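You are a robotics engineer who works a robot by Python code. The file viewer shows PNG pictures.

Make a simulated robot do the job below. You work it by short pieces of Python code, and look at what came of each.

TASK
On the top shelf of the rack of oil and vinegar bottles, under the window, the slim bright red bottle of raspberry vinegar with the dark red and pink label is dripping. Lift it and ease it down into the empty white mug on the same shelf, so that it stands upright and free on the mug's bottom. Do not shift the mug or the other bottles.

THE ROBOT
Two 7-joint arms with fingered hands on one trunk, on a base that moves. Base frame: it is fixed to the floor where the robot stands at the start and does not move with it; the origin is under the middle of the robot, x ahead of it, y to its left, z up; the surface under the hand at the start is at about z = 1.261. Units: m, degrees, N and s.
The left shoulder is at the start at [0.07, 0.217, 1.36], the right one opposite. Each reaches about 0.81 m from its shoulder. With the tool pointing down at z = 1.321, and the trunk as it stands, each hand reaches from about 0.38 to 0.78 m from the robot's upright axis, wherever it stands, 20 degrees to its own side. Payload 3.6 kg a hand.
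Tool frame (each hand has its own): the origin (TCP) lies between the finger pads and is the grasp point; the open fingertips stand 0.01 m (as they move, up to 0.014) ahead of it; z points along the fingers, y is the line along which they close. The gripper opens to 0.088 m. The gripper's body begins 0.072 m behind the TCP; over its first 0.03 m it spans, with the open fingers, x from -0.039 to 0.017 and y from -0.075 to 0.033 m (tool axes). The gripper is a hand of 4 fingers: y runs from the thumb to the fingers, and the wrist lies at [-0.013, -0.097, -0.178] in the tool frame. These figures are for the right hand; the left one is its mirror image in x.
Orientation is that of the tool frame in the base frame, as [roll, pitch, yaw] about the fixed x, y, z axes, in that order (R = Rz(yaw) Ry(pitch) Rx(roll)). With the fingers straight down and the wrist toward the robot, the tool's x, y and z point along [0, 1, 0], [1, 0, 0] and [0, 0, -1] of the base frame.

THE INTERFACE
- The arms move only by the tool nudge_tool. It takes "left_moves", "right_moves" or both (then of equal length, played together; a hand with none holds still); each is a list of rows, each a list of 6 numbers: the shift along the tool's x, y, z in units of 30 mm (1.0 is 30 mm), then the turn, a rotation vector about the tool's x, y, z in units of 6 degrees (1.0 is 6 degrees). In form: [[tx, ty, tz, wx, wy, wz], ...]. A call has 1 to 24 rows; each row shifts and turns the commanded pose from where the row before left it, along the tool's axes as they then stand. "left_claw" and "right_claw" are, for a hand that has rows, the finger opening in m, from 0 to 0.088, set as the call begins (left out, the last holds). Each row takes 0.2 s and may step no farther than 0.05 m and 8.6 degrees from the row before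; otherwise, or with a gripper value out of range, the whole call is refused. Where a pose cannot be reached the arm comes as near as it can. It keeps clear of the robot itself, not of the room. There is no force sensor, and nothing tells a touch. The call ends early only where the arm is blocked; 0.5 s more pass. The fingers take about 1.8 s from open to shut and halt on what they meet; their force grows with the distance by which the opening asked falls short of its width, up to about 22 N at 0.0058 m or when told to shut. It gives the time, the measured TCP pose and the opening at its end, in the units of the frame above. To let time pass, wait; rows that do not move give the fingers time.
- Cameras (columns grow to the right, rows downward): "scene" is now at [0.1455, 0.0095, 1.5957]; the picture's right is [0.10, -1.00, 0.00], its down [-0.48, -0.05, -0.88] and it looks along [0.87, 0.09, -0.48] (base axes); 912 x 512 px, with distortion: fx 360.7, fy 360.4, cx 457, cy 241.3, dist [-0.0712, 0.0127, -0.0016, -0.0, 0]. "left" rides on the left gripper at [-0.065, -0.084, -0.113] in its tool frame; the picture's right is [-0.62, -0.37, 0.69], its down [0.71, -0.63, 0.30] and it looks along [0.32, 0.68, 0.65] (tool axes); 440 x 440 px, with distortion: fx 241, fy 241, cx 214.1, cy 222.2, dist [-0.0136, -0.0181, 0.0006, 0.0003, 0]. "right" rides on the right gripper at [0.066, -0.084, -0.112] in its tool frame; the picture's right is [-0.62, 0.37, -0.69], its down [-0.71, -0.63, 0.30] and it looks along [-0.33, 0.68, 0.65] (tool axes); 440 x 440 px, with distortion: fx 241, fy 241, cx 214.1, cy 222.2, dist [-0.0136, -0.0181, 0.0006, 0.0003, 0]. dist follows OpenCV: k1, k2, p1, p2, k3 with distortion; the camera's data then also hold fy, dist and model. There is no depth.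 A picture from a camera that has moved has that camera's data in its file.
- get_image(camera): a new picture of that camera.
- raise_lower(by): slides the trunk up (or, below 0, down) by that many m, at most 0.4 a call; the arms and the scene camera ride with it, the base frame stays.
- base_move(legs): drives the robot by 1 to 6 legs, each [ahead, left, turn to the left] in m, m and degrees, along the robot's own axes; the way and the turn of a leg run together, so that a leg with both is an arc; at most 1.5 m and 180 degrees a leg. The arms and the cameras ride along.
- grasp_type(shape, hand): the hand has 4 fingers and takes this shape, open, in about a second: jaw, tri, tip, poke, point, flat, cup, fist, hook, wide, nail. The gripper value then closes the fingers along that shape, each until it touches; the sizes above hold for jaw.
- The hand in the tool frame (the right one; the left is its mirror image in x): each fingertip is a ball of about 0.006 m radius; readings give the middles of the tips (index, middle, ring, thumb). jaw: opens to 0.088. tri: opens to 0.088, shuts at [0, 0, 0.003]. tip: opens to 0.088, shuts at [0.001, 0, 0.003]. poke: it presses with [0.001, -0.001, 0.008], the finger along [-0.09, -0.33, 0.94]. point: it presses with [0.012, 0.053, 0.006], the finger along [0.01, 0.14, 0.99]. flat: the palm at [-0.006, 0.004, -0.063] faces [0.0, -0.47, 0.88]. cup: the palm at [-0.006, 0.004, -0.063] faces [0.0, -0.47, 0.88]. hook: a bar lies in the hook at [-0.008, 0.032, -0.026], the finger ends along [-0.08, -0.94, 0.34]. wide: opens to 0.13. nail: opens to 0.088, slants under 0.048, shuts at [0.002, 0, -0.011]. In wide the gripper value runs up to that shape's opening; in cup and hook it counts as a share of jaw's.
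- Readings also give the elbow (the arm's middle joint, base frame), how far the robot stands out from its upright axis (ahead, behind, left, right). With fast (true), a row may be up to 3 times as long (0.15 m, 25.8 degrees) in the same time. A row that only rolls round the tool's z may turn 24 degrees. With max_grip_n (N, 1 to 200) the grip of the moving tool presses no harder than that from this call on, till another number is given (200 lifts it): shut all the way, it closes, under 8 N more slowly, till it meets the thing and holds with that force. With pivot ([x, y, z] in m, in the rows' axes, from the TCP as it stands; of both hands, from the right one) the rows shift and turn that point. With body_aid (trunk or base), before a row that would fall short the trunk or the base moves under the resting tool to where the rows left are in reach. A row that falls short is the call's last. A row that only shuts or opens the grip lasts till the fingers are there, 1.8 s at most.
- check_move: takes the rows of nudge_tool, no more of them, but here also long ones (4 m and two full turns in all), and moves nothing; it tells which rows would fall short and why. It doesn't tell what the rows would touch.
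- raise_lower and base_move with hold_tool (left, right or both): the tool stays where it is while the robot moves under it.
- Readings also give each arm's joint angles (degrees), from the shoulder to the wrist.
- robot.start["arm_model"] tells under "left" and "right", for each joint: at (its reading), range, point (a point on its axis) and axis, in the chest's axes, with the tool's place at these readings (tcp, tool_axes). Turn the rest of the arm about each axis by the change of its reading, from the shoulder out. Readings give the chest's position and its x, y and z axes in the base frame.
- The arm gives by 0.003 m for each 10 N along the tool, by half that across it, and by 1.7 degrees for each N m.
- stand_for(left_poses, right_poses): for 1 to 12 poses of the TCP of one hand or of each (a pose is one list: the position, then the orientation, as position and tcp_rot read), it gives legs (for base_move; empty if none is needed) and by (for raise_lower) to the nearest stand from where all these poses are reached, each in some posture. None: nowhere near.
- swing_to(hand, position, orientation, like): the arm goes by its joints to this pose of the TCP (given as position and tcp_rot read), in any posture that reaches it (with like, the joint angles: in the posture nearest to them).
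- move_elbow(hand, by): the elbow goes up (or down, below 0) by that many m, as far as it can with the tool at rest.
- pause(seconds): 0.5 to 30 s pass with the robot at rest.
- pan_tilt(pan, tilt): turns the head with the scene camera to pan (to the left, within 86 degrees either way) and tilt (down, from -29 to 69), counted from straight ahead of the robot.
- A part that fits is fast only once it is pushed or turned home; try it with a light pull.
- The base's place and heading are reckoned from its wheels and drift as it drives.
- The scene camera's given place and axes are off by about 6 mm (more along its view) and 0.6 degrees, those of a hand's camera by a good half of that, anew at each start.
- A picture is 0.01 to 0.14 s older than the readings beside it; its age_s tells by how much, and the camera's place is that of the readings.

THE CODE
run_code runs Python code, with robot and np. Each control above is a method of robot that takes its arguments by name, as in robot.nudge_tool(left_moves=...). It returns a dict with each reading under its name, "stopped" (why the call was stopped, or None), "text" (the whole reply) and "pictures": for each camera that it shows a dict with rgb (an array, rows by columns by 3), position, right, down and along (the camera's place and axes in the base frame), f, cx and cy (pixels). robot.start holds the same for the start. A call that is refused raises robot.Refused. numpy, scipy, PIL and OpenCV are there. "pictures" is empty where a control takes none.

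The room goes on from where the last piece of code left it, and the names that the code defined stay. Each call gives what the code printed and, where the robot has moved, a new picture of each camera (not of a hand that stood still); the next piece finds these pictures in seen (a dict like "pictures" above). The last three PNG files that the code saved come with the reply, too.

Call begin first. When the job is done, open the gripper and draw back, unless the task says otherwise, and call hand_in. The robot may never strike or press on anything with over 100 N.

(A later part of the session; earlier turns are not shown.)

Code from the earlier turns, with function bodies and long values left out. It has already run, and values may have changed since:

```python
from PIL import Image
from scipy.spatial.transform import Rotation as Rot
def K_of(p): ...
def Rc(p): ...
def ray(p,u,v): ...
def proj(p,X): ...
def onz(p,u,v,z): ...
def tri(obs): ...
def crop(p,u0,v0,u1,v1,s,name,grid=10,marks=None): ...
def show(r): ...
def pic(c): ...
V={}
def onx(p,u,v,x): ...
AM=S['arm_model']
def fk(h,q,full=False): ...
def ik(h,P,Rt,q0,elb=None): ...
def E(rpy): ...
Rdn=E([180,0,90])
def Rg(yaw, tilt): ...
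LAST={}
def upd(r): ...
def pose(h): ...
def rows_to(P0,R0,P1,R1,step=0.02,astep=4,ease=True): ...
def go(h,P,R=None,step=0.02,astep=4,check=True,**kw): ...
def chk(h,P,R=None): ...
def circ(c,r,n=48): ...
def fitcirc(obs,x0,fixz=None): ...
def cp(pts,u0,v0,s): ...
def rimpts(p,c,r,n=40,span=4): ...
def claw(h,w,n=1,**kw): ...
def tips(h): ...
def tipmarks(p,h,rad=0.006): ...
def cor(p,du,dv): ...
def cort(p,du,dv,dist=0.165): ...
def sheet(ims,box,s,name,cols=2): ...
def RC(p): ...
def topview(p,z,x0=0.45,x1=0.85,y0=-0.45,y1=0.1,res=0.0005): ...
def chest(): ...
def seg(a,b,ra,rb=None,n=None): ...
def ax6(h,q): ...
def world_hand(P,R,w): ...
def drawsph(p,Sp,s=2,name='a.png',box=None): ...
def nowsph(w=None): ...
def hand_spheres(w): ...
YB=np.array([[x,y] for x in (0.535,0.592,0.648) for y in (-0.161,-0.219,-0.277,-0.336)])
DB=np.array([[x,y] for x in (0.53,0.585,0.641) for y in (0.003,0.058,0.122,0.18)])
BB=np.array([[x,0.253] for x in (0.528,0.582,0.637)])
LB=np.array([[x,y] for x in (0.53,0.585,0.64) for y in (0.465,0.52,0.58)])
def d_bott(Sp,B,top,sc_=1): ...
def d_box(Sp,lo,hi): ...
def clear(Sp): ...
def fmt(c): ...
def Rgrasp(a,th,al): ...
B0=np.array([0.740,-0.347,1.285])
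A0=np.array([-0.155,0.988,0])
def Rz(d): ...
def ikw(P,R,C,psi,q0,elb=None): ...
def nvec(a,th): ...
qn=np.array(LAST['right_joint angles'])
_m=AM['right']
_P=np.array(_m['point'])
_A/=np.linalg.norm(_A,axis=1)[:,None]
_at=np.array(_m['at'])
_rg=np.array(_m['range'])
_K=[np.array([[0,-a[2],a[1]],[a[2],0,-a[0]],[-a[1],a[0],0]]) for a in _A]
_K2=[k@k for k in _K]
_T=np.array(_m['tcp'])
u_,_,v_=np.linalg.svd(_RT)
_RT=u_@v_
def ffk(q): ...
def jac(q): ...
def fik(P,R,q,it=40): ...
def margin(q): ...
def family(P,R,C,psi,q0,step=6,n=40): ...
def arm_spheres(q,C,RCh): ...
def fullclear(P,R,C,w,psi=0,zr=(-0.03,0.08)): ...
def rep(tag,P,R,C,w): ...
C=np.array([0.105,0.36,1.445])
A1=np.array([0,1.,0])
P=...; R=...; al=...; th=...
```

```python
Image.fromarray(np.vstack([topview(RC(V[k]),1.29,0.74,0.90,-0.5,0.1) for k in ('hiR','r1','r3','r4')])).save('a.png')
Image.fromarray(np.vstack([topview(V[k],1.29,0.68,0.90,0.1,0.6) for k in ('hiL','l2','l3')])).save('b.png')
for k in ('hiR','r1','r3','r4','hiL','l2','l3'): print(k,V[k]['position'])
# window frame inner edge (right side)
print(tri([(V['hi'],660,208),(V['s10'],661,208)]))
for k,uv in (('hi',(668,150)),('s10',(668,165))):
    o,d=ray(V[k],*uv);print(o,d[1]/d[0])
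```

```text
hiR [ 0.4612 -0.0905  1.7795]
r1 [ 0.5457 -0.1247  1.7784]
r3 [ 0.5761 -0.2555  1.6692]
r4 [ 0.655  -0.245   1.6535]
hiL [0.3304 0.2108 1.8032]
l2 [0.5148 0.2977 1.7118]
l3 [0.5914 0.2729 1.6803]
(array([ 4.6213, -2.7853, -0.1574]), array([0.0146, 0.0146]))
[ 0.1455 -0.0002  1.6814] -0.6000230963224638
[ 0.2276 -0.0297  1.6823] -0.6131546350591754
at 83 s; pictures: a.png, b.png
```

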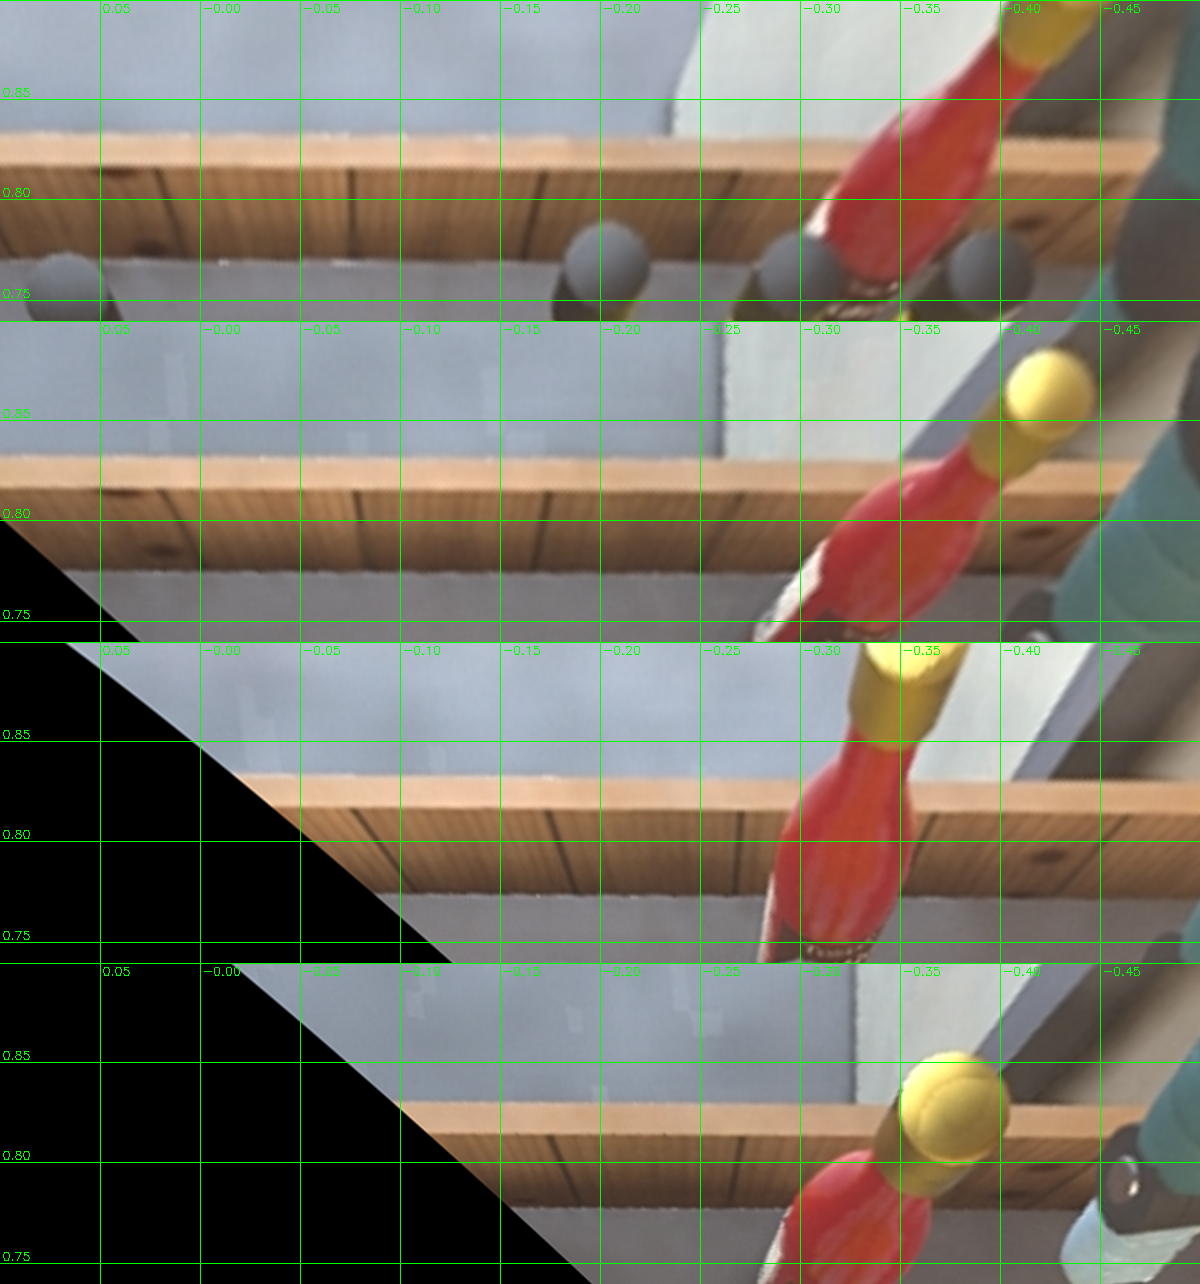

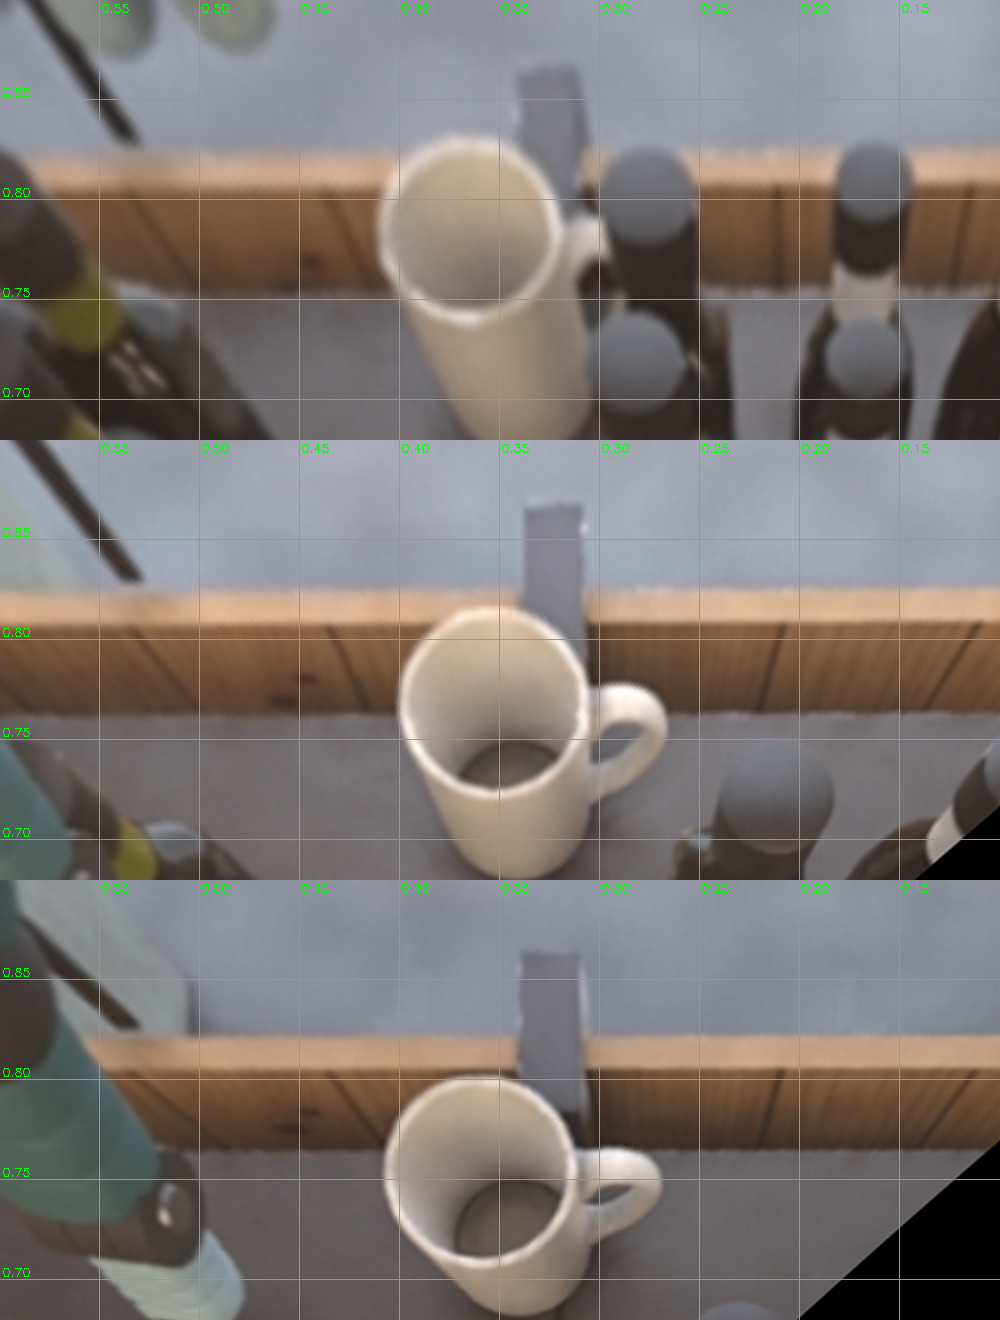

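```python
def clear(Sp):
    return dict(yel=d_bott(Sp,YB,1.483).min(),dark=min(d_bott(Sp,DB,1.474).min(),d_bott(Sp,BB,1.478,1.25).min(),d_bott(Sp,LB,1.485,1.25).min()),
      rail=min(d_box(Sp,[0.804,-0.6,1.2],[0.83,1.5,1.295]).min(),d_box(Sp,[0.83,0.48,1.3],[0.85,0.8,1.9]).min()),shelf=d_box(Sp,[0.47,-0.7,1.2],[0.785,1.5,1.261]).min())
def bframe(yaw,beta):
    # columns: axis a, horizontal h, a x h
    return Rz(yaw)@Rot.from_euler('x',beta,degrees=True).as_matrix()
th,al,sG=22,28,0.194
Rrel=Rgrasp([0,1.,0],th,al);Prel=0.003*nvec(np.array([0,1.,0]),th)
def toolpose(gx,gy,yaw,beta,dz=0):
    b=np.radians(beta);G=np.array([gx,gy,1.261+0.024*np.cos(b)+sG*np.sin(b)+dz]);F=bframe(yaw,beta)
    return G+F@Prel,F@Rrel
G0=B0+sG*A0
for C in (np.array([0.105,0.36,1.445]),np.array([0.105,0.33,1.445])):
  print(C)
  for gx,gy,yaw,beta in [(G0[0],G0[1],9,0),(0.722,-0.15,5,3),(0.73,-0.135,2,8),(0.732,-0.11,1,15),(0.732,-0.07,0,25),(0.732,-0.025,0,35),(0.732,0.02,0,45),(0.732,0.065,0,60),(0.732,0.09,0,75),(0.732,0.10,0,90)]:
    P,R=toolpose(gx,gy,yaw,beta);rep((round(gy,3),beta),P,R,C,0.02)
```

```text
[0.105 0.36  1.445]
(np.float64(-0.155), 0) | hand yel 11 dark 10 rail 50 shelf 4 | arm [11. 32.] [  99.   58. -100.   61.   74.  -71.  -16.] W [ 0.669 -0.089  1.47 ]
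(-0.15, 3) | hand yel 24 dark 9 rail 42 shelf 15 | arm [17. 36.] [ 99.  53. -99.  53.  77. -73. -16.] W [ 0.687 -0.091  1.484]
(-0.135, 8) | hand yel 35 dark 14 rail 43 shelf 32 | arm [23. 23.] [100.  48. -97.  46.  81. -76. -17.] W [ 0.699 -0.09   1.505]
(-0.11, 15) | hand yel 46 dark 9 rail 57 shelf 55 | arm [32. 18.] [101.  46. -94.  42.  86. -80. -17.] W [ 0.702 -0.089  1.532]
(-0.07, 25) | hand yel 62 dark 16 rail 76 shelf 87 | arm [45. 11.] [105.  44. -97.  39.  98. -84. -15.] W [ 0.702 -0.083  1.563]
(-0.025, 35) | hand yel 85 dark 47 rail 96 shelf 113 | arm [57. 12.] [ 109.   42. -100.   39.  109.  -86.  -12.] W [ 0.702 -0.072  1.585]
(0.02, 45) | hand yel 108 dark 47 rail 113 shelf 134 | arm [67.  6.] [108.  41. -95.  40. 115. -87.  -7.] W [ 0.702 -0.06   1.597]
(0.065, 60) | hand yel 119 dark 51 rail 134 shelf 157 | arm [66.  6.] [105.  42. -88.  40. 123. -87.  -2.] W [ 0.702 -0.059  1.596]
(0.09, 75) | hand yel 112 dark 54 rail 144 shelf 168 | arm [52.  6.] [100.  43. -80.  41. 132. -85.   0.] W [ 0.702 -0.07   1.572]
(0.1, 90) | hand yel 100 dark 42 rail 144 shelf 167 | arm [33. 15.] [ 91.  45. -72.  43. 142. -82.   0.] W [ 0.702 -0.085  1.527]
[0.105 0.33  1.445]
(np.float64(-0.155), 0) | hand yel 11 dark 10 rail 50 shelf 4 | arm [-1. 31.] [  99.   58. -100.   67.   73.  -72.  -11.] W [ 0.669 -0.089  1.47 ]
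(-0.15, 3) | hand yel 24 dark 9 rail 42 shelf 15 | arm [ 3. 40.] [ 100.   53. -100.   59.   76.  -74.  -11.] W [ 0.687 -0.091  1.484]
(-0.135, 8) | hand yel 35 dark 14 rail 43 shelf 32 | arm [ 8. 41.] [100.  49. -98.  52.  80. -77. -11.] W [ 0.699 -0.09   1.505]
(-0.11, 15) | hand yel 46 dark 9 rail 57 shelf 55 | arm [15. 38.] [101.  47. -94.  49.  85. -81. -11.] W [ 0.702 -0.089  1.532]
(-0.07, 25) | hand yel 62 dark 16 rail 76 shelf 87 | arm [26. 30.] [106.  45. -97.  47.  97. -84.  -9.] W [ 0.702 -0.083  1.563]
(-0.025, 35) | hand yel 85 dark 47 rail 96 shelf 113 | arm [38. 28.] [109.  43. -99.  46. 108. -84.  -6.] W [ 0.702 -0.072  1.585]
(0.02, 45) | hand yel 108 dark 47 rail 113 shelf 134 | arm [46. 19.] [108.  42. -94.  46. 114. -85.  -1.] W [ 0.702 -0.06   1.597]
(0.065, 60) | hand yel 119 dark 51 rail 134 shelf 157 | arm [46. 19.] [105.  42. -87.  47. 122. -84.   3.] W [ 0.702 -0.059  1.596]
(0.09, 75) | hand yel 112 dark 54 rail 144 shelf 168 | arm [34. 23.] [ 99.  44. -79.  48. 131. -81.   5.] W [ 0.702 -0.07   1.572]
(0.1, 90) | hand yel 100 dark 42 rail 144 shelf 167 | arm [16. 36.] [ 90.  46. -71.  50. 141. -77.   4.] W [ 0.702 -0.085  1.527]
at 83 s; pictures: none, as the robot has not moved
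```

```python
upd(robot.base_move(legs=[[0.0,0.2,0]])); upd(robot.pan_tilt(pan=0,tilt=69)); V['down2']=pic('scene')
upd(robot.pan_tilt(pan=40,tilt=55)); V['dl2']=pic('scene')
Image.fromarray(np.vstack([V['down2']['rgb'],V['dl2']['rgb']])).save('a.png'); show(LAST)
```

```text
stopped None
time_s 89.6
left_position [0.4205, 0.4987, 1.6011]
left_tcp_rot [-164.8, -0.1, -9.9]
right_position [0.7287, 0.1081, 1.5477]
right_tcp_rot [-179.7, 0.1, 89.8]
right_grip_width 0.0874
right_joint angles [109.0, 6.6, -61.9, 44.6, 59.1, -94.6, 32.2]
right_elbow [0.4094, -0.0541, 1.5457]
robot x, y, heading [0.0794, 0.1666, 0.2]
chest position [0.0807, 0.169, 1.4426]
stands out [0.713, 0.315, 0.506, 0.371]
trunk travel left (down, up) [-0.933, 0.007]
at 90 s; pictures: scene, right, left, a.png
```

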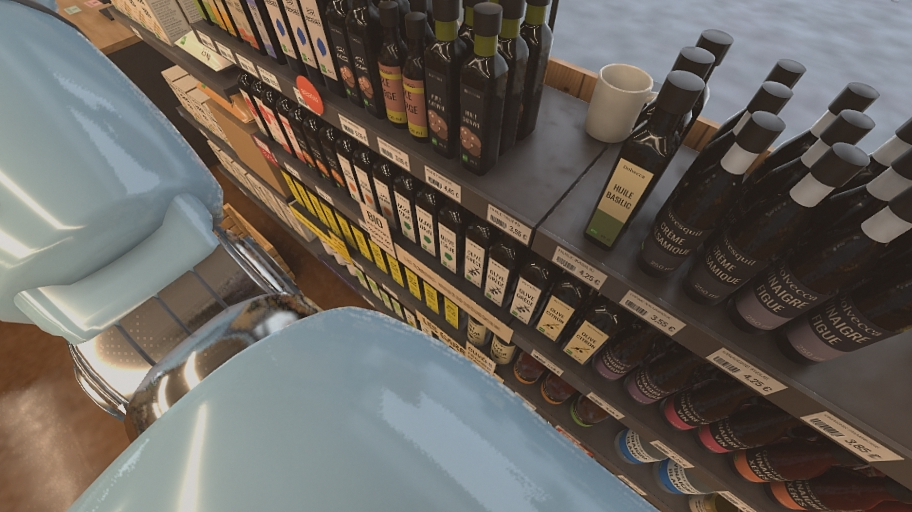

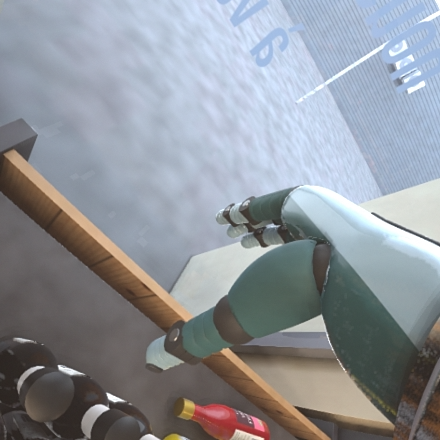

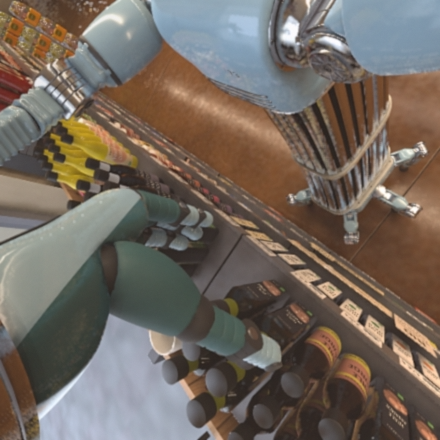

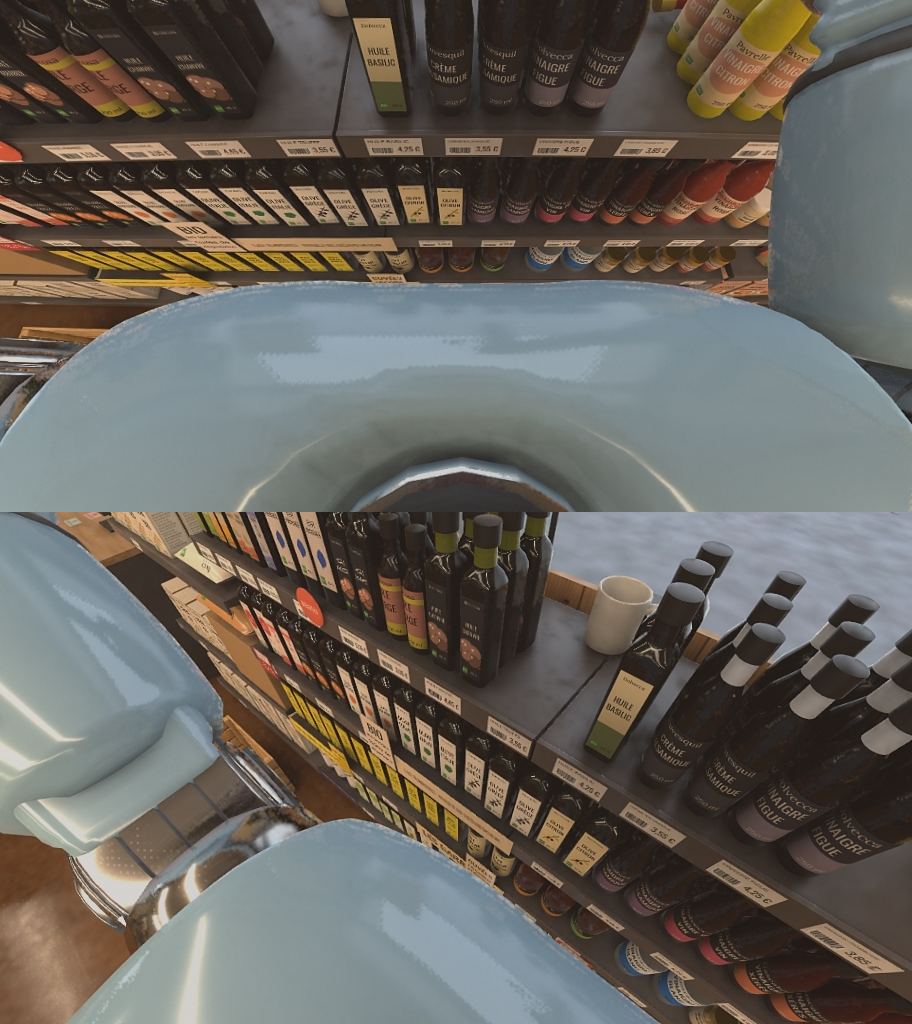

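```python
o1,d1=ray(V['down'],30,302);o2,d2=ray(V['down2'],50,328)
t=np.linalg.solve(np.array([[d1[0],-d2[0]],[d1[2],-d2[2]]]),(o2-o1)[[0,2]]);X=o1+t[0]*d1;print(X,'corner',onz(V['down'],68,303,X[2]))
cy=onz(V['down'],68,303,X[2])[1]
if cy>1.0:
    upd(robot.base_move(legs=[[0.022,0.187,-0.2]]))
upd(robot.pan_tilt(pan=-25,tilt=30));V['s11']=pic('scene');show(LAST)
```

```text
[0.3435 1.6363 0.2753] corner [0.343  1.4744 0.2753]
stopped None
time_s 95.0
left_position [0.4437, 0.6861, 1.5999]
left_tcp_rot [-164.7, -0.1, -10.1]
right_position [0.7513, 0.2933, 1.5481]
right_tcp_rot [-179.7, 0.2, 89.8]
right_grip_width 0.0874
right_joint angles [109.0, 6.6, -61.8, 44.7, 59.1, -94.6, 32.3]
right_elbow [0.4319, 0.1324, 1.5454]
robot x, y, heading [0.1029, 0.3564, 0.0]
chest position [0.1034, 0.3562, 1.444]
stands out [0.713, 0.315, 0.506, 0.371]
trunk travel left (down, up) [-0.933, 0.007]
at 95 s; pictures: scene, right, left
```

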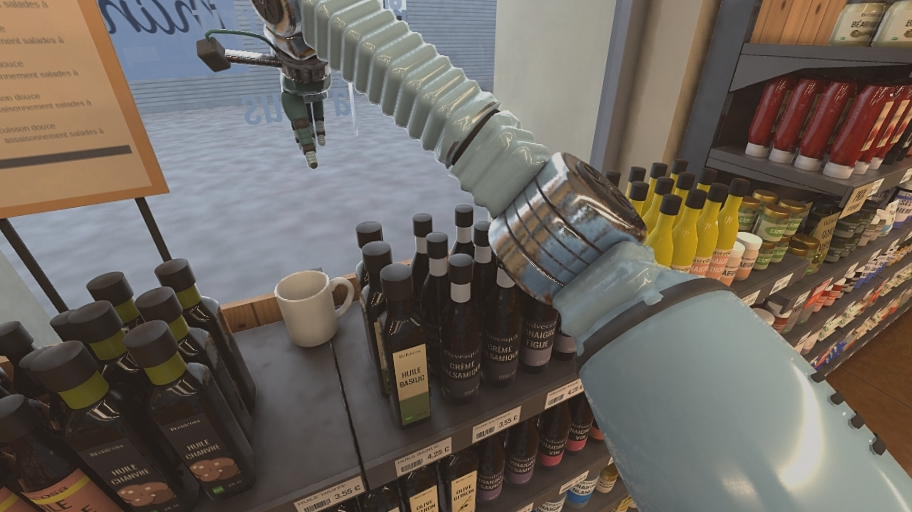

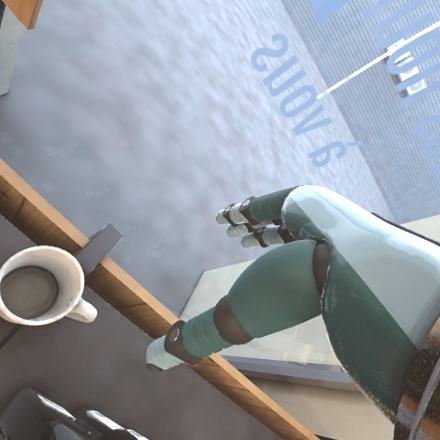

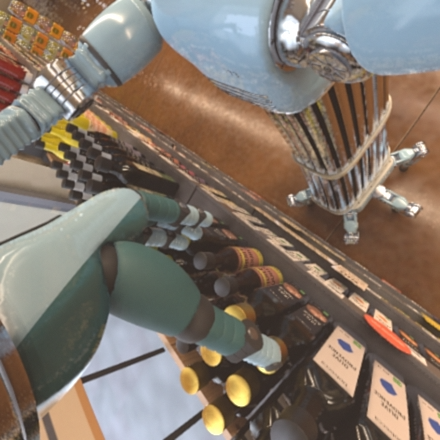

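```python
V['m1']=seen['right']
def now(w=None):
    c=clear(world_hand(*pose('right'),LAST['right_grip_width'] if w is None else w));a=clear(arm_spheres(np.array(LAST['right_joint angles']),*chest()))
    print('   hand',fmt(c),'| arm',fmt(a),LAST['right_joint angles'])
def sim(poses,w,n=4):
    C,RCh=chest();q=np.array(LAST['right_joint angles']);P0,R0=pose('right')
    for P1,R1 in poses:
        P1=np.array(P1,float);wv=Rot.from_matrix(R0.T@R1).as_rotvec();hs=[];as_=[];es=0
        for t in np.linspace(0,1,n+1)[1:]:
            P=P0+(P1-P0)*t;R=R0@Rot.from_rotvec(wv*t).as_matrix()
            q,e=fik(RCh.T@(P-C),RCh.T@R,q);es=max(es,e);hs.append(clear(world_hand(P,R,w)));as_.append(clear(arm_spheres(q,C,RCh)))
        mn=lambda L:{k:min(c[k] for c in L) for k in L[0]}
        print(P1.round(3),'e%.0f'%(es*1e3),'hand',fmt(mn(hs)),'| arm',fmt(mn(as_)),q.round(0),'elb',(RCh@ffk(q)[2][3]+C).round(3));P0,R0=P1,R1
claw('right',0.036,1,max_grip_n=10)
go('right',[0.70,0.36,1.55],Rdn);V['m2']=pic('right')
go('right',[0.66,0.30,1.55],Rdn);V['m3']=pic('right');now()
Rg1=Rgrasp(A0,22,28)
sim([([0.69,0.05,1.55],Rdn),([0.70,-0.06,1.52],Rg1),([0.715,-0.14,1.46],Rg1),([0.715,-0.155,1.40],Rg1),([0.713,-0.155,1.33],Rg1),([0.712,-0.155,1.283],Rg1)],0.036)
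sheet([V[k]['rgb'] for k in ('m2','m3')],(0,0,440,440),2,'a.png')
```

```text
right width 0.0366 [[0.0042, 0.0244, 0.0033], [-0.0091, 0.024, 0.002], [-0.0221, 0.0253, -0.0007], [-0.0004, -0.0248, 0.0024]] [0.75, 0.2942, 1.5478] None
right at [0.6996 0.3597 1.5492] err [-0.4 -0.3 -0.8] ang 0.35 elbow [0.4329, 0.1458, 1.5448] chest [0.1042, 0.3567, 1.4437]
right at [0.6605 0.3024 1.5507] err [0.5 2.4 0.7] ang 0.41 elbow [0.4205, 0.063, 1.5442] chest [0.1024, 0.3577, 1.4437]
   hand yel 426 dark 69 rail 215 shelf 280 | arm yel 188 dark 60 rail 292 shelf 223 [108.8, 21.0, -64.7, 77.3, 69.0, -103.0, 49.7]
[0.69 0.05 1.55] e0 hand yel 189 dark 63 rail 261 shelf 280 | arm yel 123 dark 65 rail 326 shelf 214 [105.  47. -60.  73.  72. -98.  20.] elb [ 0.367 -0.047  1.512]
[ 0.7  -0.06  1.52] e0 hand yel 89 dark 58 rail 221 shelf 239 | arm yel 125 dark 75 rail 387 shelf 221 [ 111.   39.  -74.   49.   60. -103.  -22.] elb [ 0.386 -0.012  1.536]
[ 0.715 -0.14   1.46 ] e0 hand yel 24 dark 72 rail 160 shelf 179 | arm yel 81 dark 61 rail 335 shelf 211 [106.  42. -75.  40.  60. -93. -31.] elb [ 0.384 -0.026  1.513]
[ 0.715 -0.155  1.4  ] e0 hand yel 14 dark 28 rail 108 shelf 119 | arm yel 41 dark 52 rail 279 shelf 186 [ 99.  49. -75.  48.  61. -88. -28.] elb [ 0.371 -0.051  1.482]
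[ 0.713 -0.155  1.33 ] e0 hand yel 8 dark 19 rail 65 shelf 49 | arm yel 16 dark 43 rail 218 shelf 162 [ 91.  54. -76.  57.  62. -82. -22.] elb [ 0.356 -0.068  1.453]
[ 0.712 -0.155  1.283] e0 hand yel 7 dark 9 rail 44 shelf 2 | arm yel 13 dark 32 rail 179 shelf 143 [ 85.  56. -77.  59.  63. -77. -19.] elb [ 0.35  -0.073  1.436]
at 101 s; pictures: scene, right, a.png
```

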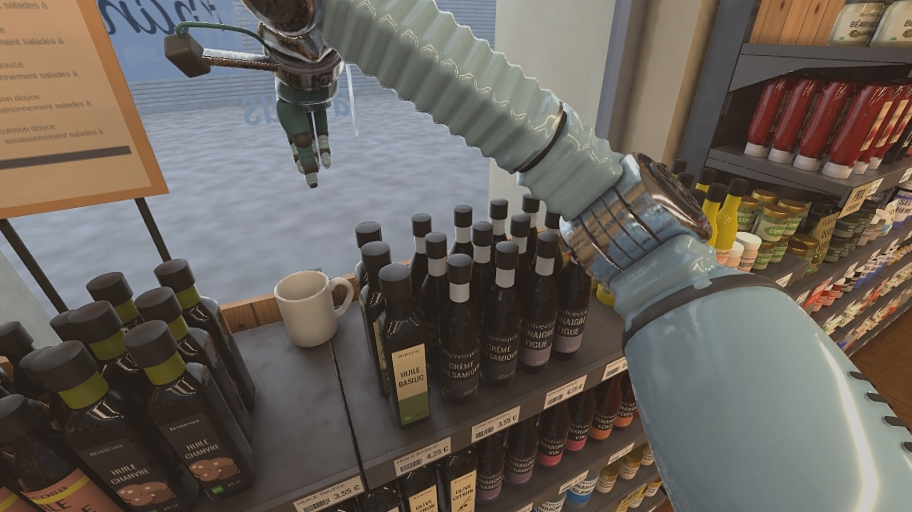

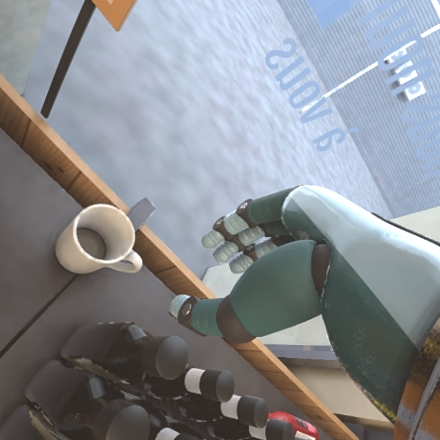

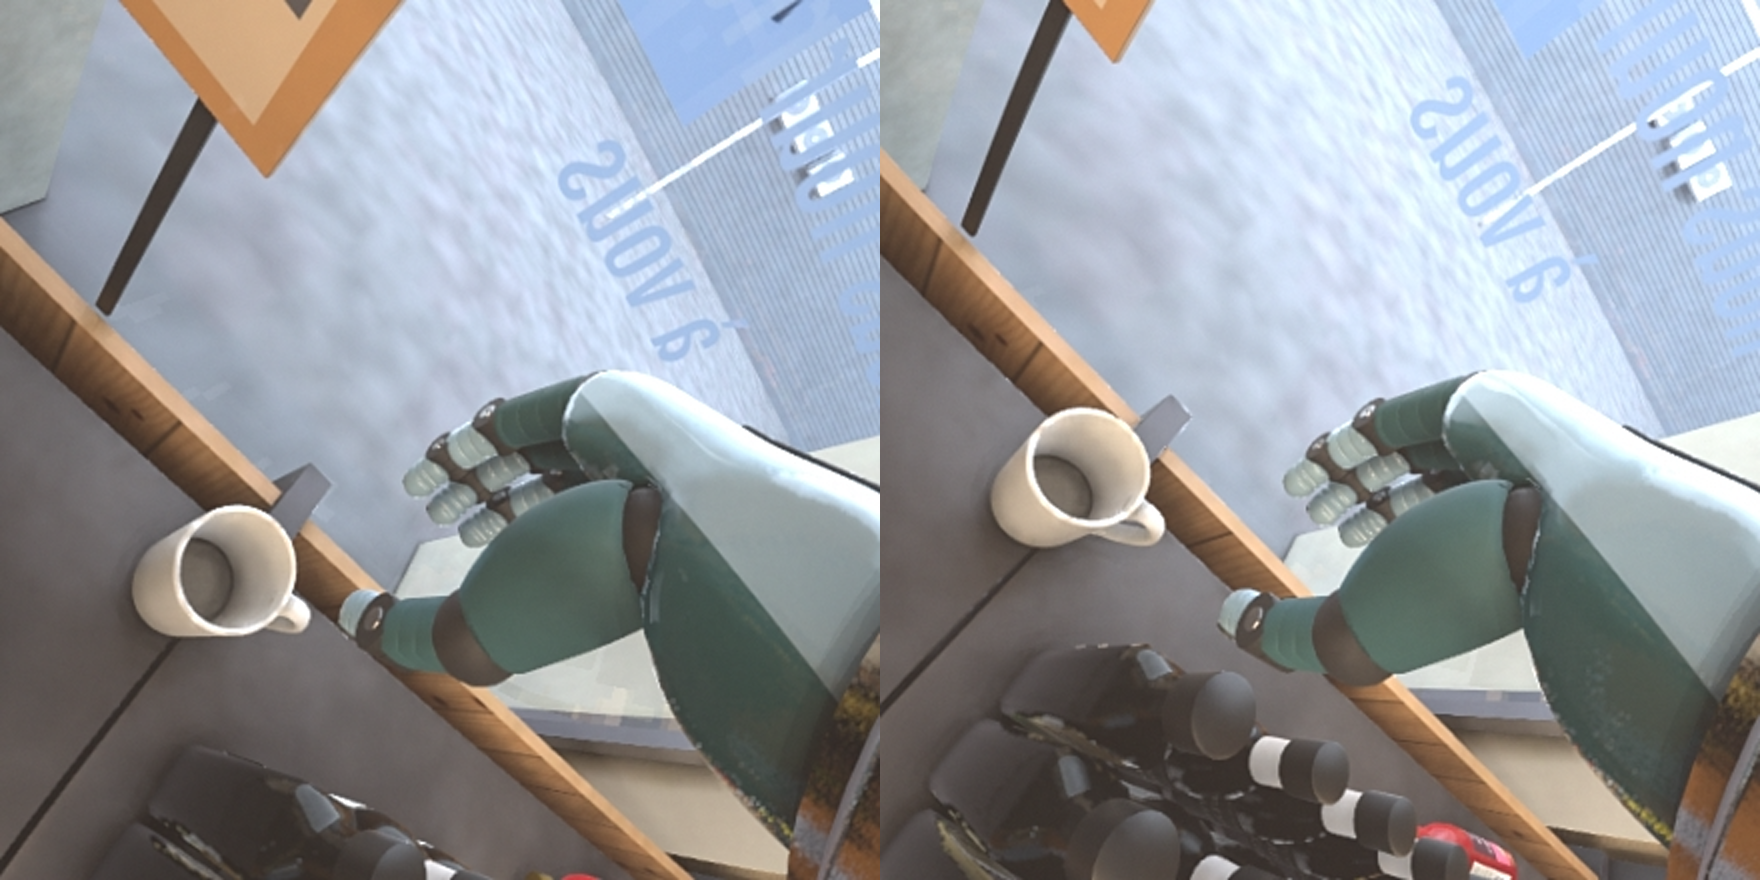

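```python
go('right',[0.66,0.02,1.55],Rdn);V['g1']=pic('right');now()
go('right',[0.60,-0.06,1.55],Rdn);V['g2']=pic('right');now()
go('right',[0.69,-0.07,1.55],Rdn);V['g3']=pic('right');now()
def capmarks(p):
    return np.vstack([proj(p,circ([0.648,-0.161,1.481],0.0145,24)),proj(p,circ([0.641,0.003,1.472],0.014,24)),proj(p,B0+np.linspace(0,0.226,20)[:,None]*A0)])
for k,n in (('g1','a'),('g2','b'),('g3','c')): crop(V[k],0,120,260,440,4,n+'.png',grid=20,marks=capmarks(RC(V[k])))
```

```text
right at [0.6609 0.0167 1.5505] err [ 0.9 -3.3  0.5] ang 0.14 elbow [0.3411, -0.0709, 1.5028] chest [0.1035, 0.3568, 1.4422]
   hand yel 152 dark 67 rail 273 shelf 280 | arm yel 122 dark 112 rail 433 shelf 218 [105.1, 54.4, -59.0, 78.2, 75.1, -99.6, 18.8]
right at [ 0.5981 -0.0584  1.5518] err [-1.9  1.6  1.8] ang 0.1 elbow [0.2885, -0.1099, 1.4874] chest [0.1032, 0.3564, 1.4422]
   hand yel 91 dark 80 rail 306 shelf 281 | arm yel 140 dark 165 rail 472 shelf 234 [103.1, 68.2, -54.2, 84.4, 80.0, -102.2, 12.2]
right at [ 0.6908 -0.0658  1.5472] err [ 0.8  4.2 -2.8] ang 0.14 elbow [0.3517, -0.0622, 1.5092] chest [0.103, 0.3565, 1.4422]
   hand yel 95 dark 84 rail 258 shelf 277 | arm yel 103 dark 109 rail 418 shelf 219 [105.8, 51.2, -57.1, 58.0, 70.4, -96.3, 1.7]
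at 109 s; pictures: scene, right, a.png, b.png, c.png
```

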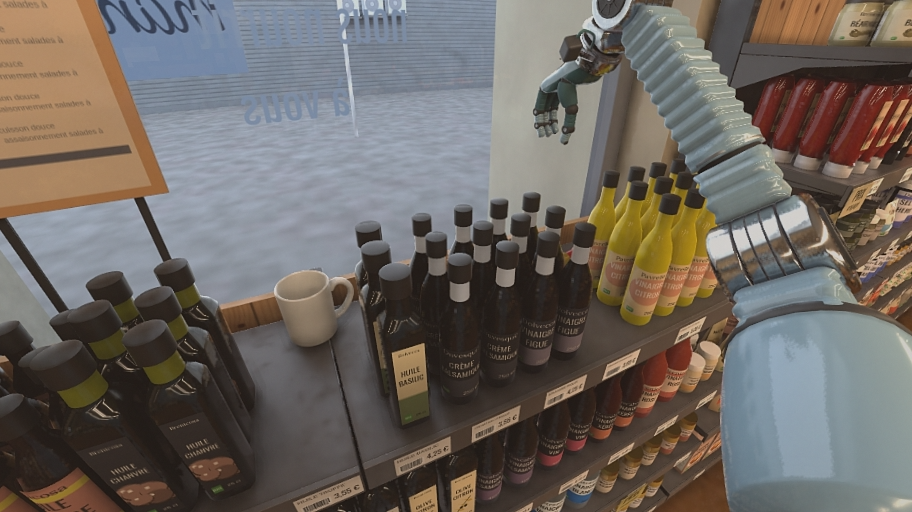

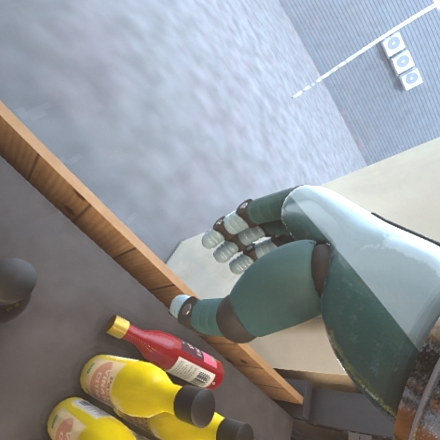

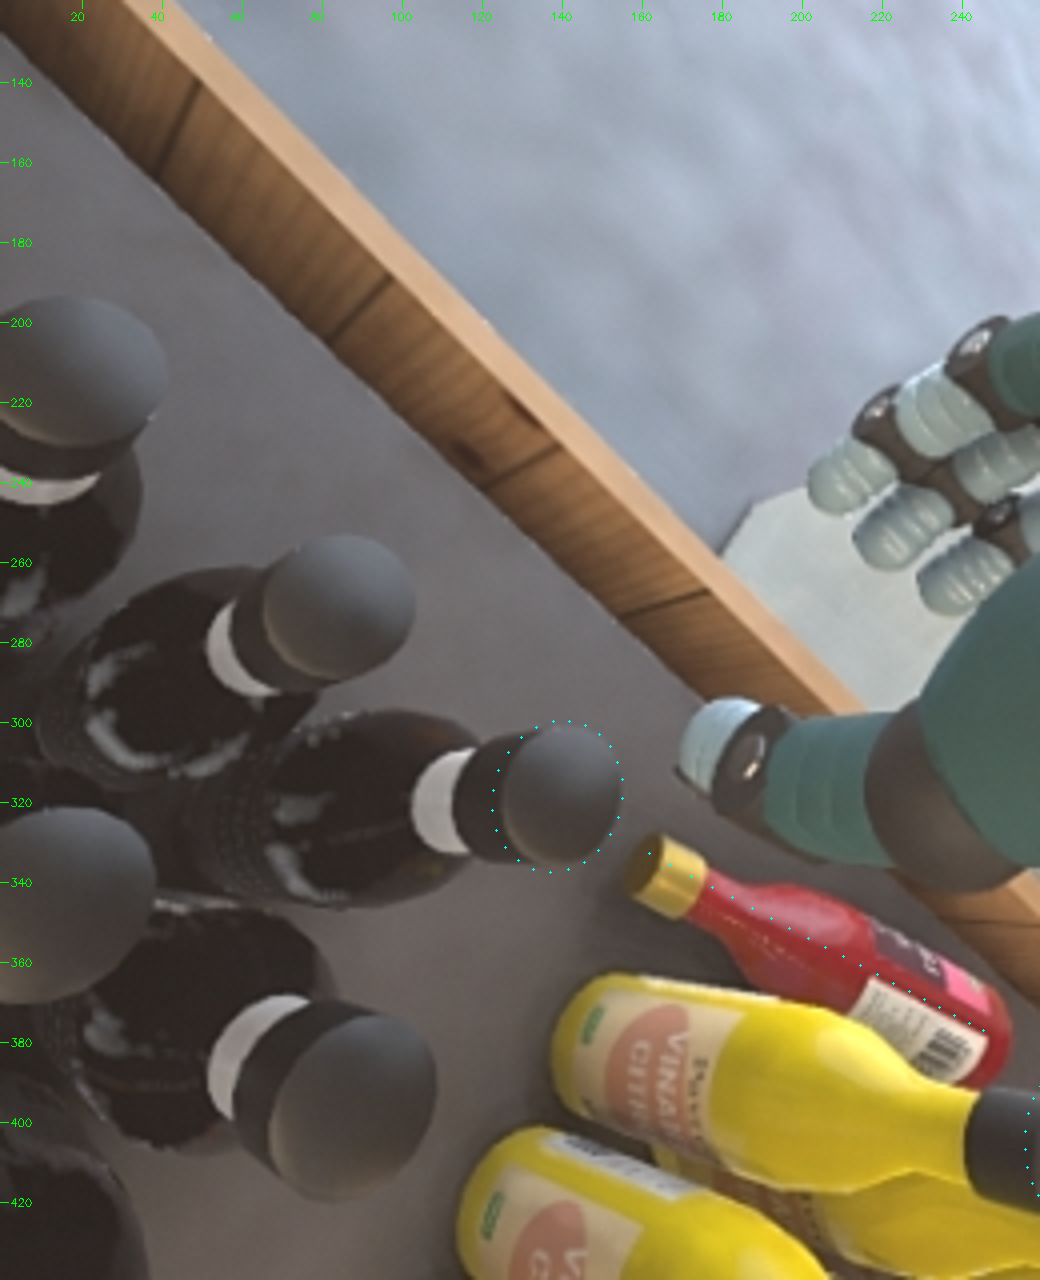

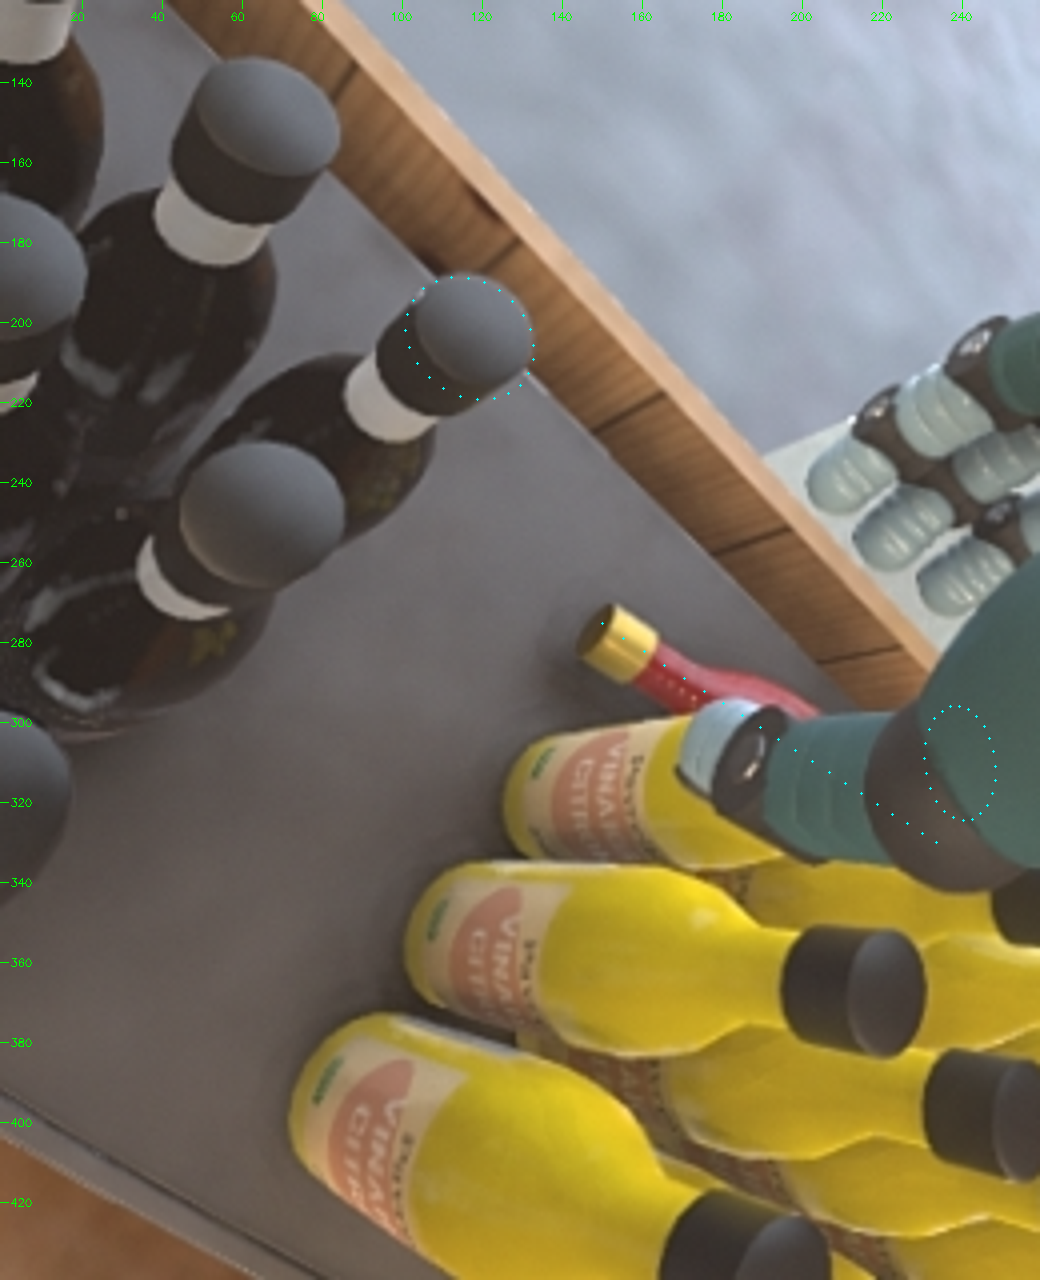

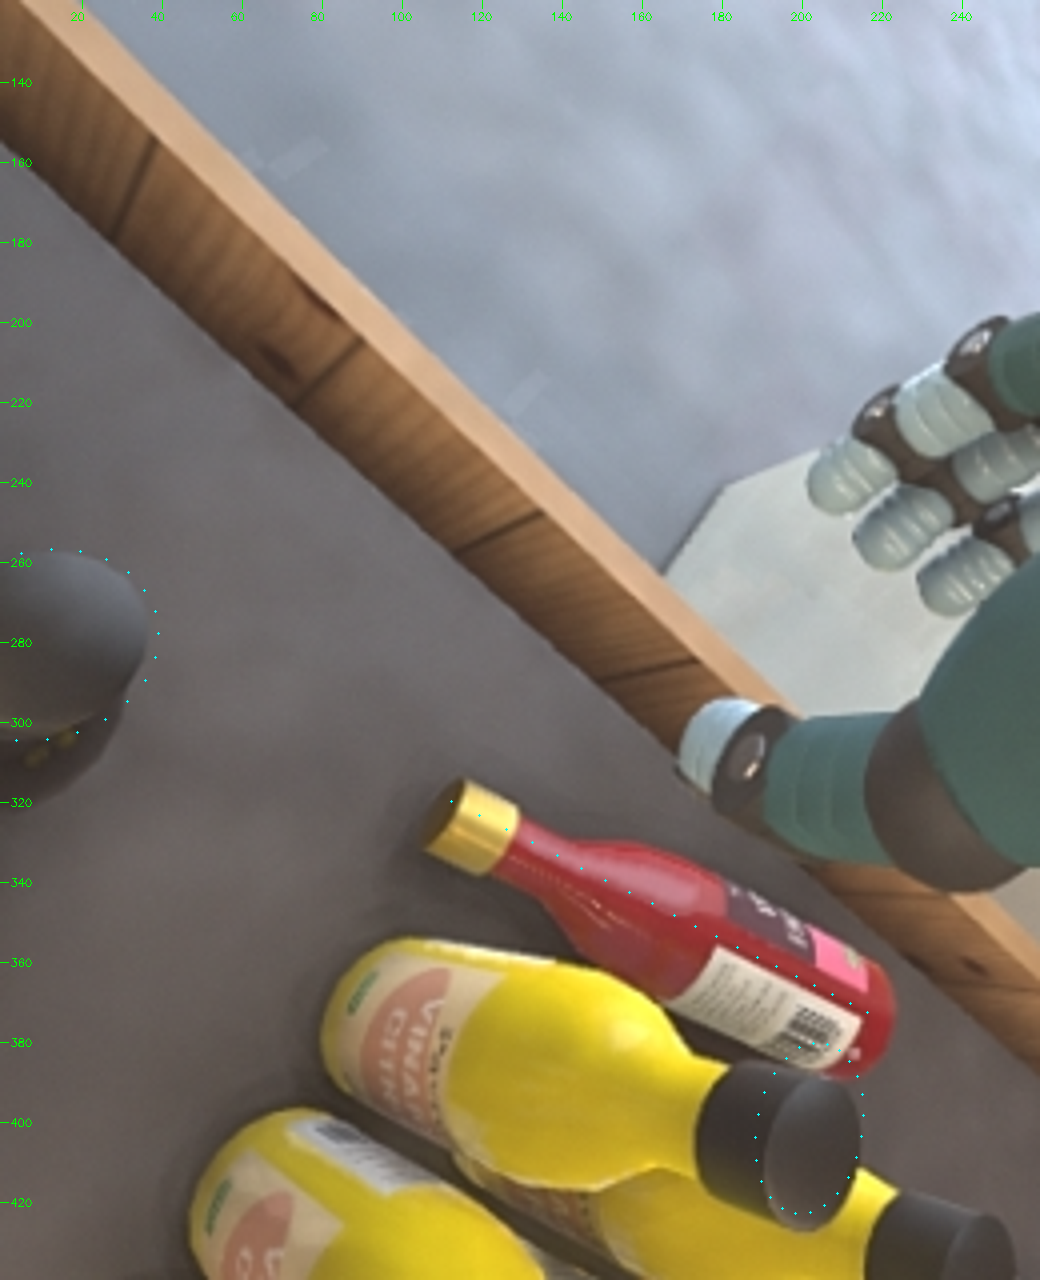

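```python
LCpos=np.array([-0.065,-0.084,-0.113]);LCR=np.stack([[-0.62,-0.37,0.69],[0.71,-0.63,0.30],[0.32,0.68,0.65]],1)
def leftview(cam,tgt,pix,roll):
    d=np.array(tgt)-cam;d/=np.linalg.norm(d);v=LCR@np.array([(pix[0]-214)/241,(pix[1]-222)/241,1]);v/=np.linalg.norm(v)
    ax=np.cross(v,d);R=Rot.from_rotvec(ax/np.linalg.norm(ax)*np.arccos(v@d)).as_matrix();R=Rot.from_rotvec(d*np.radians(roll)).as_matrix()@R
    return cam-R@LCpos,R
ql=np.array(LAST['left_joint angles']);C,RCh=chest()
for cam in ([0.66,0.42,1.62],[0.62,0.42,1.64]):
  for roll in range(0,360,30):
    P,R=leftview(np.array(cam),[0.70,-0.12,1.42],(200,120),roll)
    W=P+R@[0.013,-0.097,-0.178]
    if np.linalg.norm(W-[0.173,0.573,1.444])>0.595 or P[2]<1.52: continue
    q,e=ik('left',P-C,R,ql)
    print(cam,roll,'P',P.round(3),'W',W.round(3),'z',R[:,2].round(2),round(e,1),q.round(0),(fk('left',q,True)[2][3]+C).round(2))
```

```text
[0.66, 0.42, 1.62] 0 P [0.6   0.313 1.526] W [0.701 0.487 1.554] z [-0.85 -0.52 -0.06] 101.1 [-64. 145.  84.  81. 162. -66.  38.] [0.39 0.71 1.55]
[0.66, 0.42, 1.62] 150 P [0.755 0.302 1.586] W [0.662 0.421 1.722] z [ 0.74 -0.18 -0.65] 91.5 [-62. 145.  90.  83. 121. -47. -80.] [0.39 0.71 1.56]
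[0.66, 0.42, 1.62] 180 P [0.738 0.286 1.625] W [0.614 0.422 1.712] z [ 0.92 -0.32 -0.25] 65.1 [-60. 145.  90.  87. 116. -36. -99.] [0.38 0.71 1.56]
[0.66, 0.42, 1.62] 210 P [0.703 0.274 1.65 ] W [0.577 0.431 1.68 ] z [ 0.86 -0.48  0.18] 32.1 [ -60.  145.   90.   91.  117.  -24. -124.] [0.38 0.71 1.56]
[0.66, 0.42, 1.62] 240 P [0.659 0.269 1.656] W [0.562 0.446 1.635] z [ 0.58 -0.63  0.52] 0.4 [-63. 145.  90.  94. -37.  14.   2.] [0.39 0.71 1.55]
[0.66, 0.42, 1.62] 270 P [0.618 0.272 1.639] W [0.572 0.464 1.59 ] z [ 0.15 -0.72  0.68] 0.0 [ -49.  145.   64.   98.   51.   28. -105.] [0.36 0.71 1.59]
[0.66, 0.42, 1.62] 300 P [0.59  0.282 1.606] W [0.606 0.479 1.556] z [-0.31 -0.73  0.61] 89.9 [-64. 137.  90. 102. 162. -29. 108.] [0.37 0.74 1.54]
[0.66, 0.42, 1.62] 330 P [0.583 0.297 1.564] W [0.652 0.487 1.543] z [-0.68 -0.65  0.34] 112.9 [-64. 140.  88.  93. 162. -49.  73.] [0.38 0.73 1.54]
[0.62, 0.42, 1.64] 0 P [0.552 0.289 1.592] W [0.594 0.486 1.566] z [-0.54 -0.73  0.41] 78.5 [-64. 136.  90. 103. 162. -37.  86.] [0.37 0.75 1.54]
[0.62, 0.42, 1.64] 30 P [0.561 0.307 1.552] W [0.643 0.492 1.571] z [-0.79 -0.62  0.04] 77.4 [-64. 142.  87.  89. 162. -58.  51.] [0.39 0.72 1.54]
[0.62, 0.42, 1.64] 60 P [0.59  0.323 1.523] W [0.685 0.487 1.597] z [-0.8  -0.45 -0.39] 52.2 [-64. 145.  83.  80. 162. -69.  18.] [0.39 0.71 1.55]
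[0.62, 0.42, 1.64] 150 P [0.709 0.329 1.552] W [0.679 0.435 1.722] z [ 0.25 -0.05 -0.97] 89.9 [-62. 145.  90.  80. 128. -62. -48.] [0.39 0.71 1.56]
[0.62, 0.42, 1.64] 180 P [0.723 0.315 1.592] W [0.636 0.421 1.741] z [ 0.66 -0.08 -0.75] 82.0 [-58. 145.  90.  84. 119. -53. -66.] [0.38 0.71 1.57]
[0.62, 0.42, 1.64] 210 P [0.714 0.297 1.632] W [0.587 0.416 1.737] z [ 0.91 -0.2  -0.37] 62.1 [-56. 145.  90.  89. 112. -42. -84.] [0.37 0.71 1.58]
[0.62, 0.42, 1.64] 240 P [0.685 0.281 1.661] W [0.545 0.42  1.71 ] z [ 0.93 -0.37  0.06] 33.1 [ -55.  145.   90.   94.  105.  -31. -102.] [0.37 0.71 1.58]
[0.62, 0.42, 1.64] 270 P [0.643 0.27  1.672] W [0.523 0.434 1.668] z [ 0.71 -0.55  0.43] 0.5 [ -57.  145.   90.   98.  104.  -18. -127.] [0.38 0.71 1.57]
[0.62, 0.42, 1.64] 300 P [0.599 0.268 1.661] W [0.525 0.453 1.623] z [ 0.33 -0.7   0.64] 0.0 [ -37.  145.   61.  105.   66.   18. -104.] [0.33 0.71 1.63]
[0.62, 0.42, 1.64] 330 P [0.566 0.275 1.632] W [0.551 0.472 1.585] z [-0.13 -0.76  0.63] 45.3 [-64. 136.  91. 108. 162. -20. 117.] [0.37 0.75 1.54]
at 109 s; pictures: none, as the robot has not moved
```

```python
CMD=list(pose('right'));DL=[]
def mv(P,R=None,step=0.012,astep=3,w=None,**kw):
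    global CMD
    R=CMD[1] if R is None else R;P=np.array(P,float)
    rows=rows_to(CMD[0],CMD[1],P,R,step,astep);return play(rows,P,R,**kw)
def play(rows,P,R,**kw):
    global CMD
    for i in range(0,len(rows),24):
        r=upd(robot.nudge_tool(right_moves=rows[i:i+24],**kw))
        if r['stopped']: print('STOPPED',r['stopped'],r['text']);CMD=list(pose('right'));return r
    CMD=[P,R];p,Rn=pose('right');d=np.r_[(p-P)*1000,np.degrees(Rot.from_matrix(Rn@R.T).as_rotvec())];DL.append(d)
    print('t',r['time_s'],'at',p,'d',d.round(1),'w',r['right_grip_width'],'elbow',r['right_elbow']);now();return r
mv([0.70,-0.06,1.52],Rg1,step=0.02,astep=4);V['g4']=pic('right')
mv([0.718,-0.14,1.46]);V['g5']=pic('right')
mv([0.718,-0.155,1.42]);V['g6']=pic('right')
crop(V['g6'],0,120,320,440,3,'a.png',grid=20,marks=capmarks(RC(V['g6'])))
p=pic('scene');drawsph(cor(p,-1,2),nowsph(),3,'b.png',(440,20,800,340))
```

```text
t 111.5 at [ 0.701  -0.0643  1.5209] d [ 1.  -4.3  0.9  0.1 -0.2  0. ] w 0.0359 elbow [0.3882, -0.0091, 1.5354]
   hand yel 86 dark 78 rail 222 shelf 240 | arm yel 129 dark 74 rail 387 shelf 228 [111.4, 38.1, -73.3, 47.1, 59.3, -103.6, -23.4]
t 114.1 at [ 0.7182 -0.144   1.4613] d [ 0.2 -4.   1.3  0.2 -0.2 -0.1] w 0.0359 elbow [0.3917, -0.0166, 1.5137]
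   hand yel 25 dark 74 rail 160 shelf 180 | arm yel 83 dark 55 rail 335 shelf 209 [106.2, 39.9, -72.6, 35.7, 57.7, -92.5, -33.4]
t 115.8 at [ 0.7183 -0.1588  1.4211] d [ 0.3 -3.8  1.1  0.2 -0.3 -0. ] w 0.0359 elbow [0.3795, -0.0365, 1.4935]
   hand yel 23 dark 45 rail 124 shelf 140 | arm yel 53 dark 54 rail 296 shelf 193 [101.2, 45.1, -73.9, 41.8, 60.0, -88.7, -31.1]
at 116 s; pictures: scene, right, a.png, b.png
```

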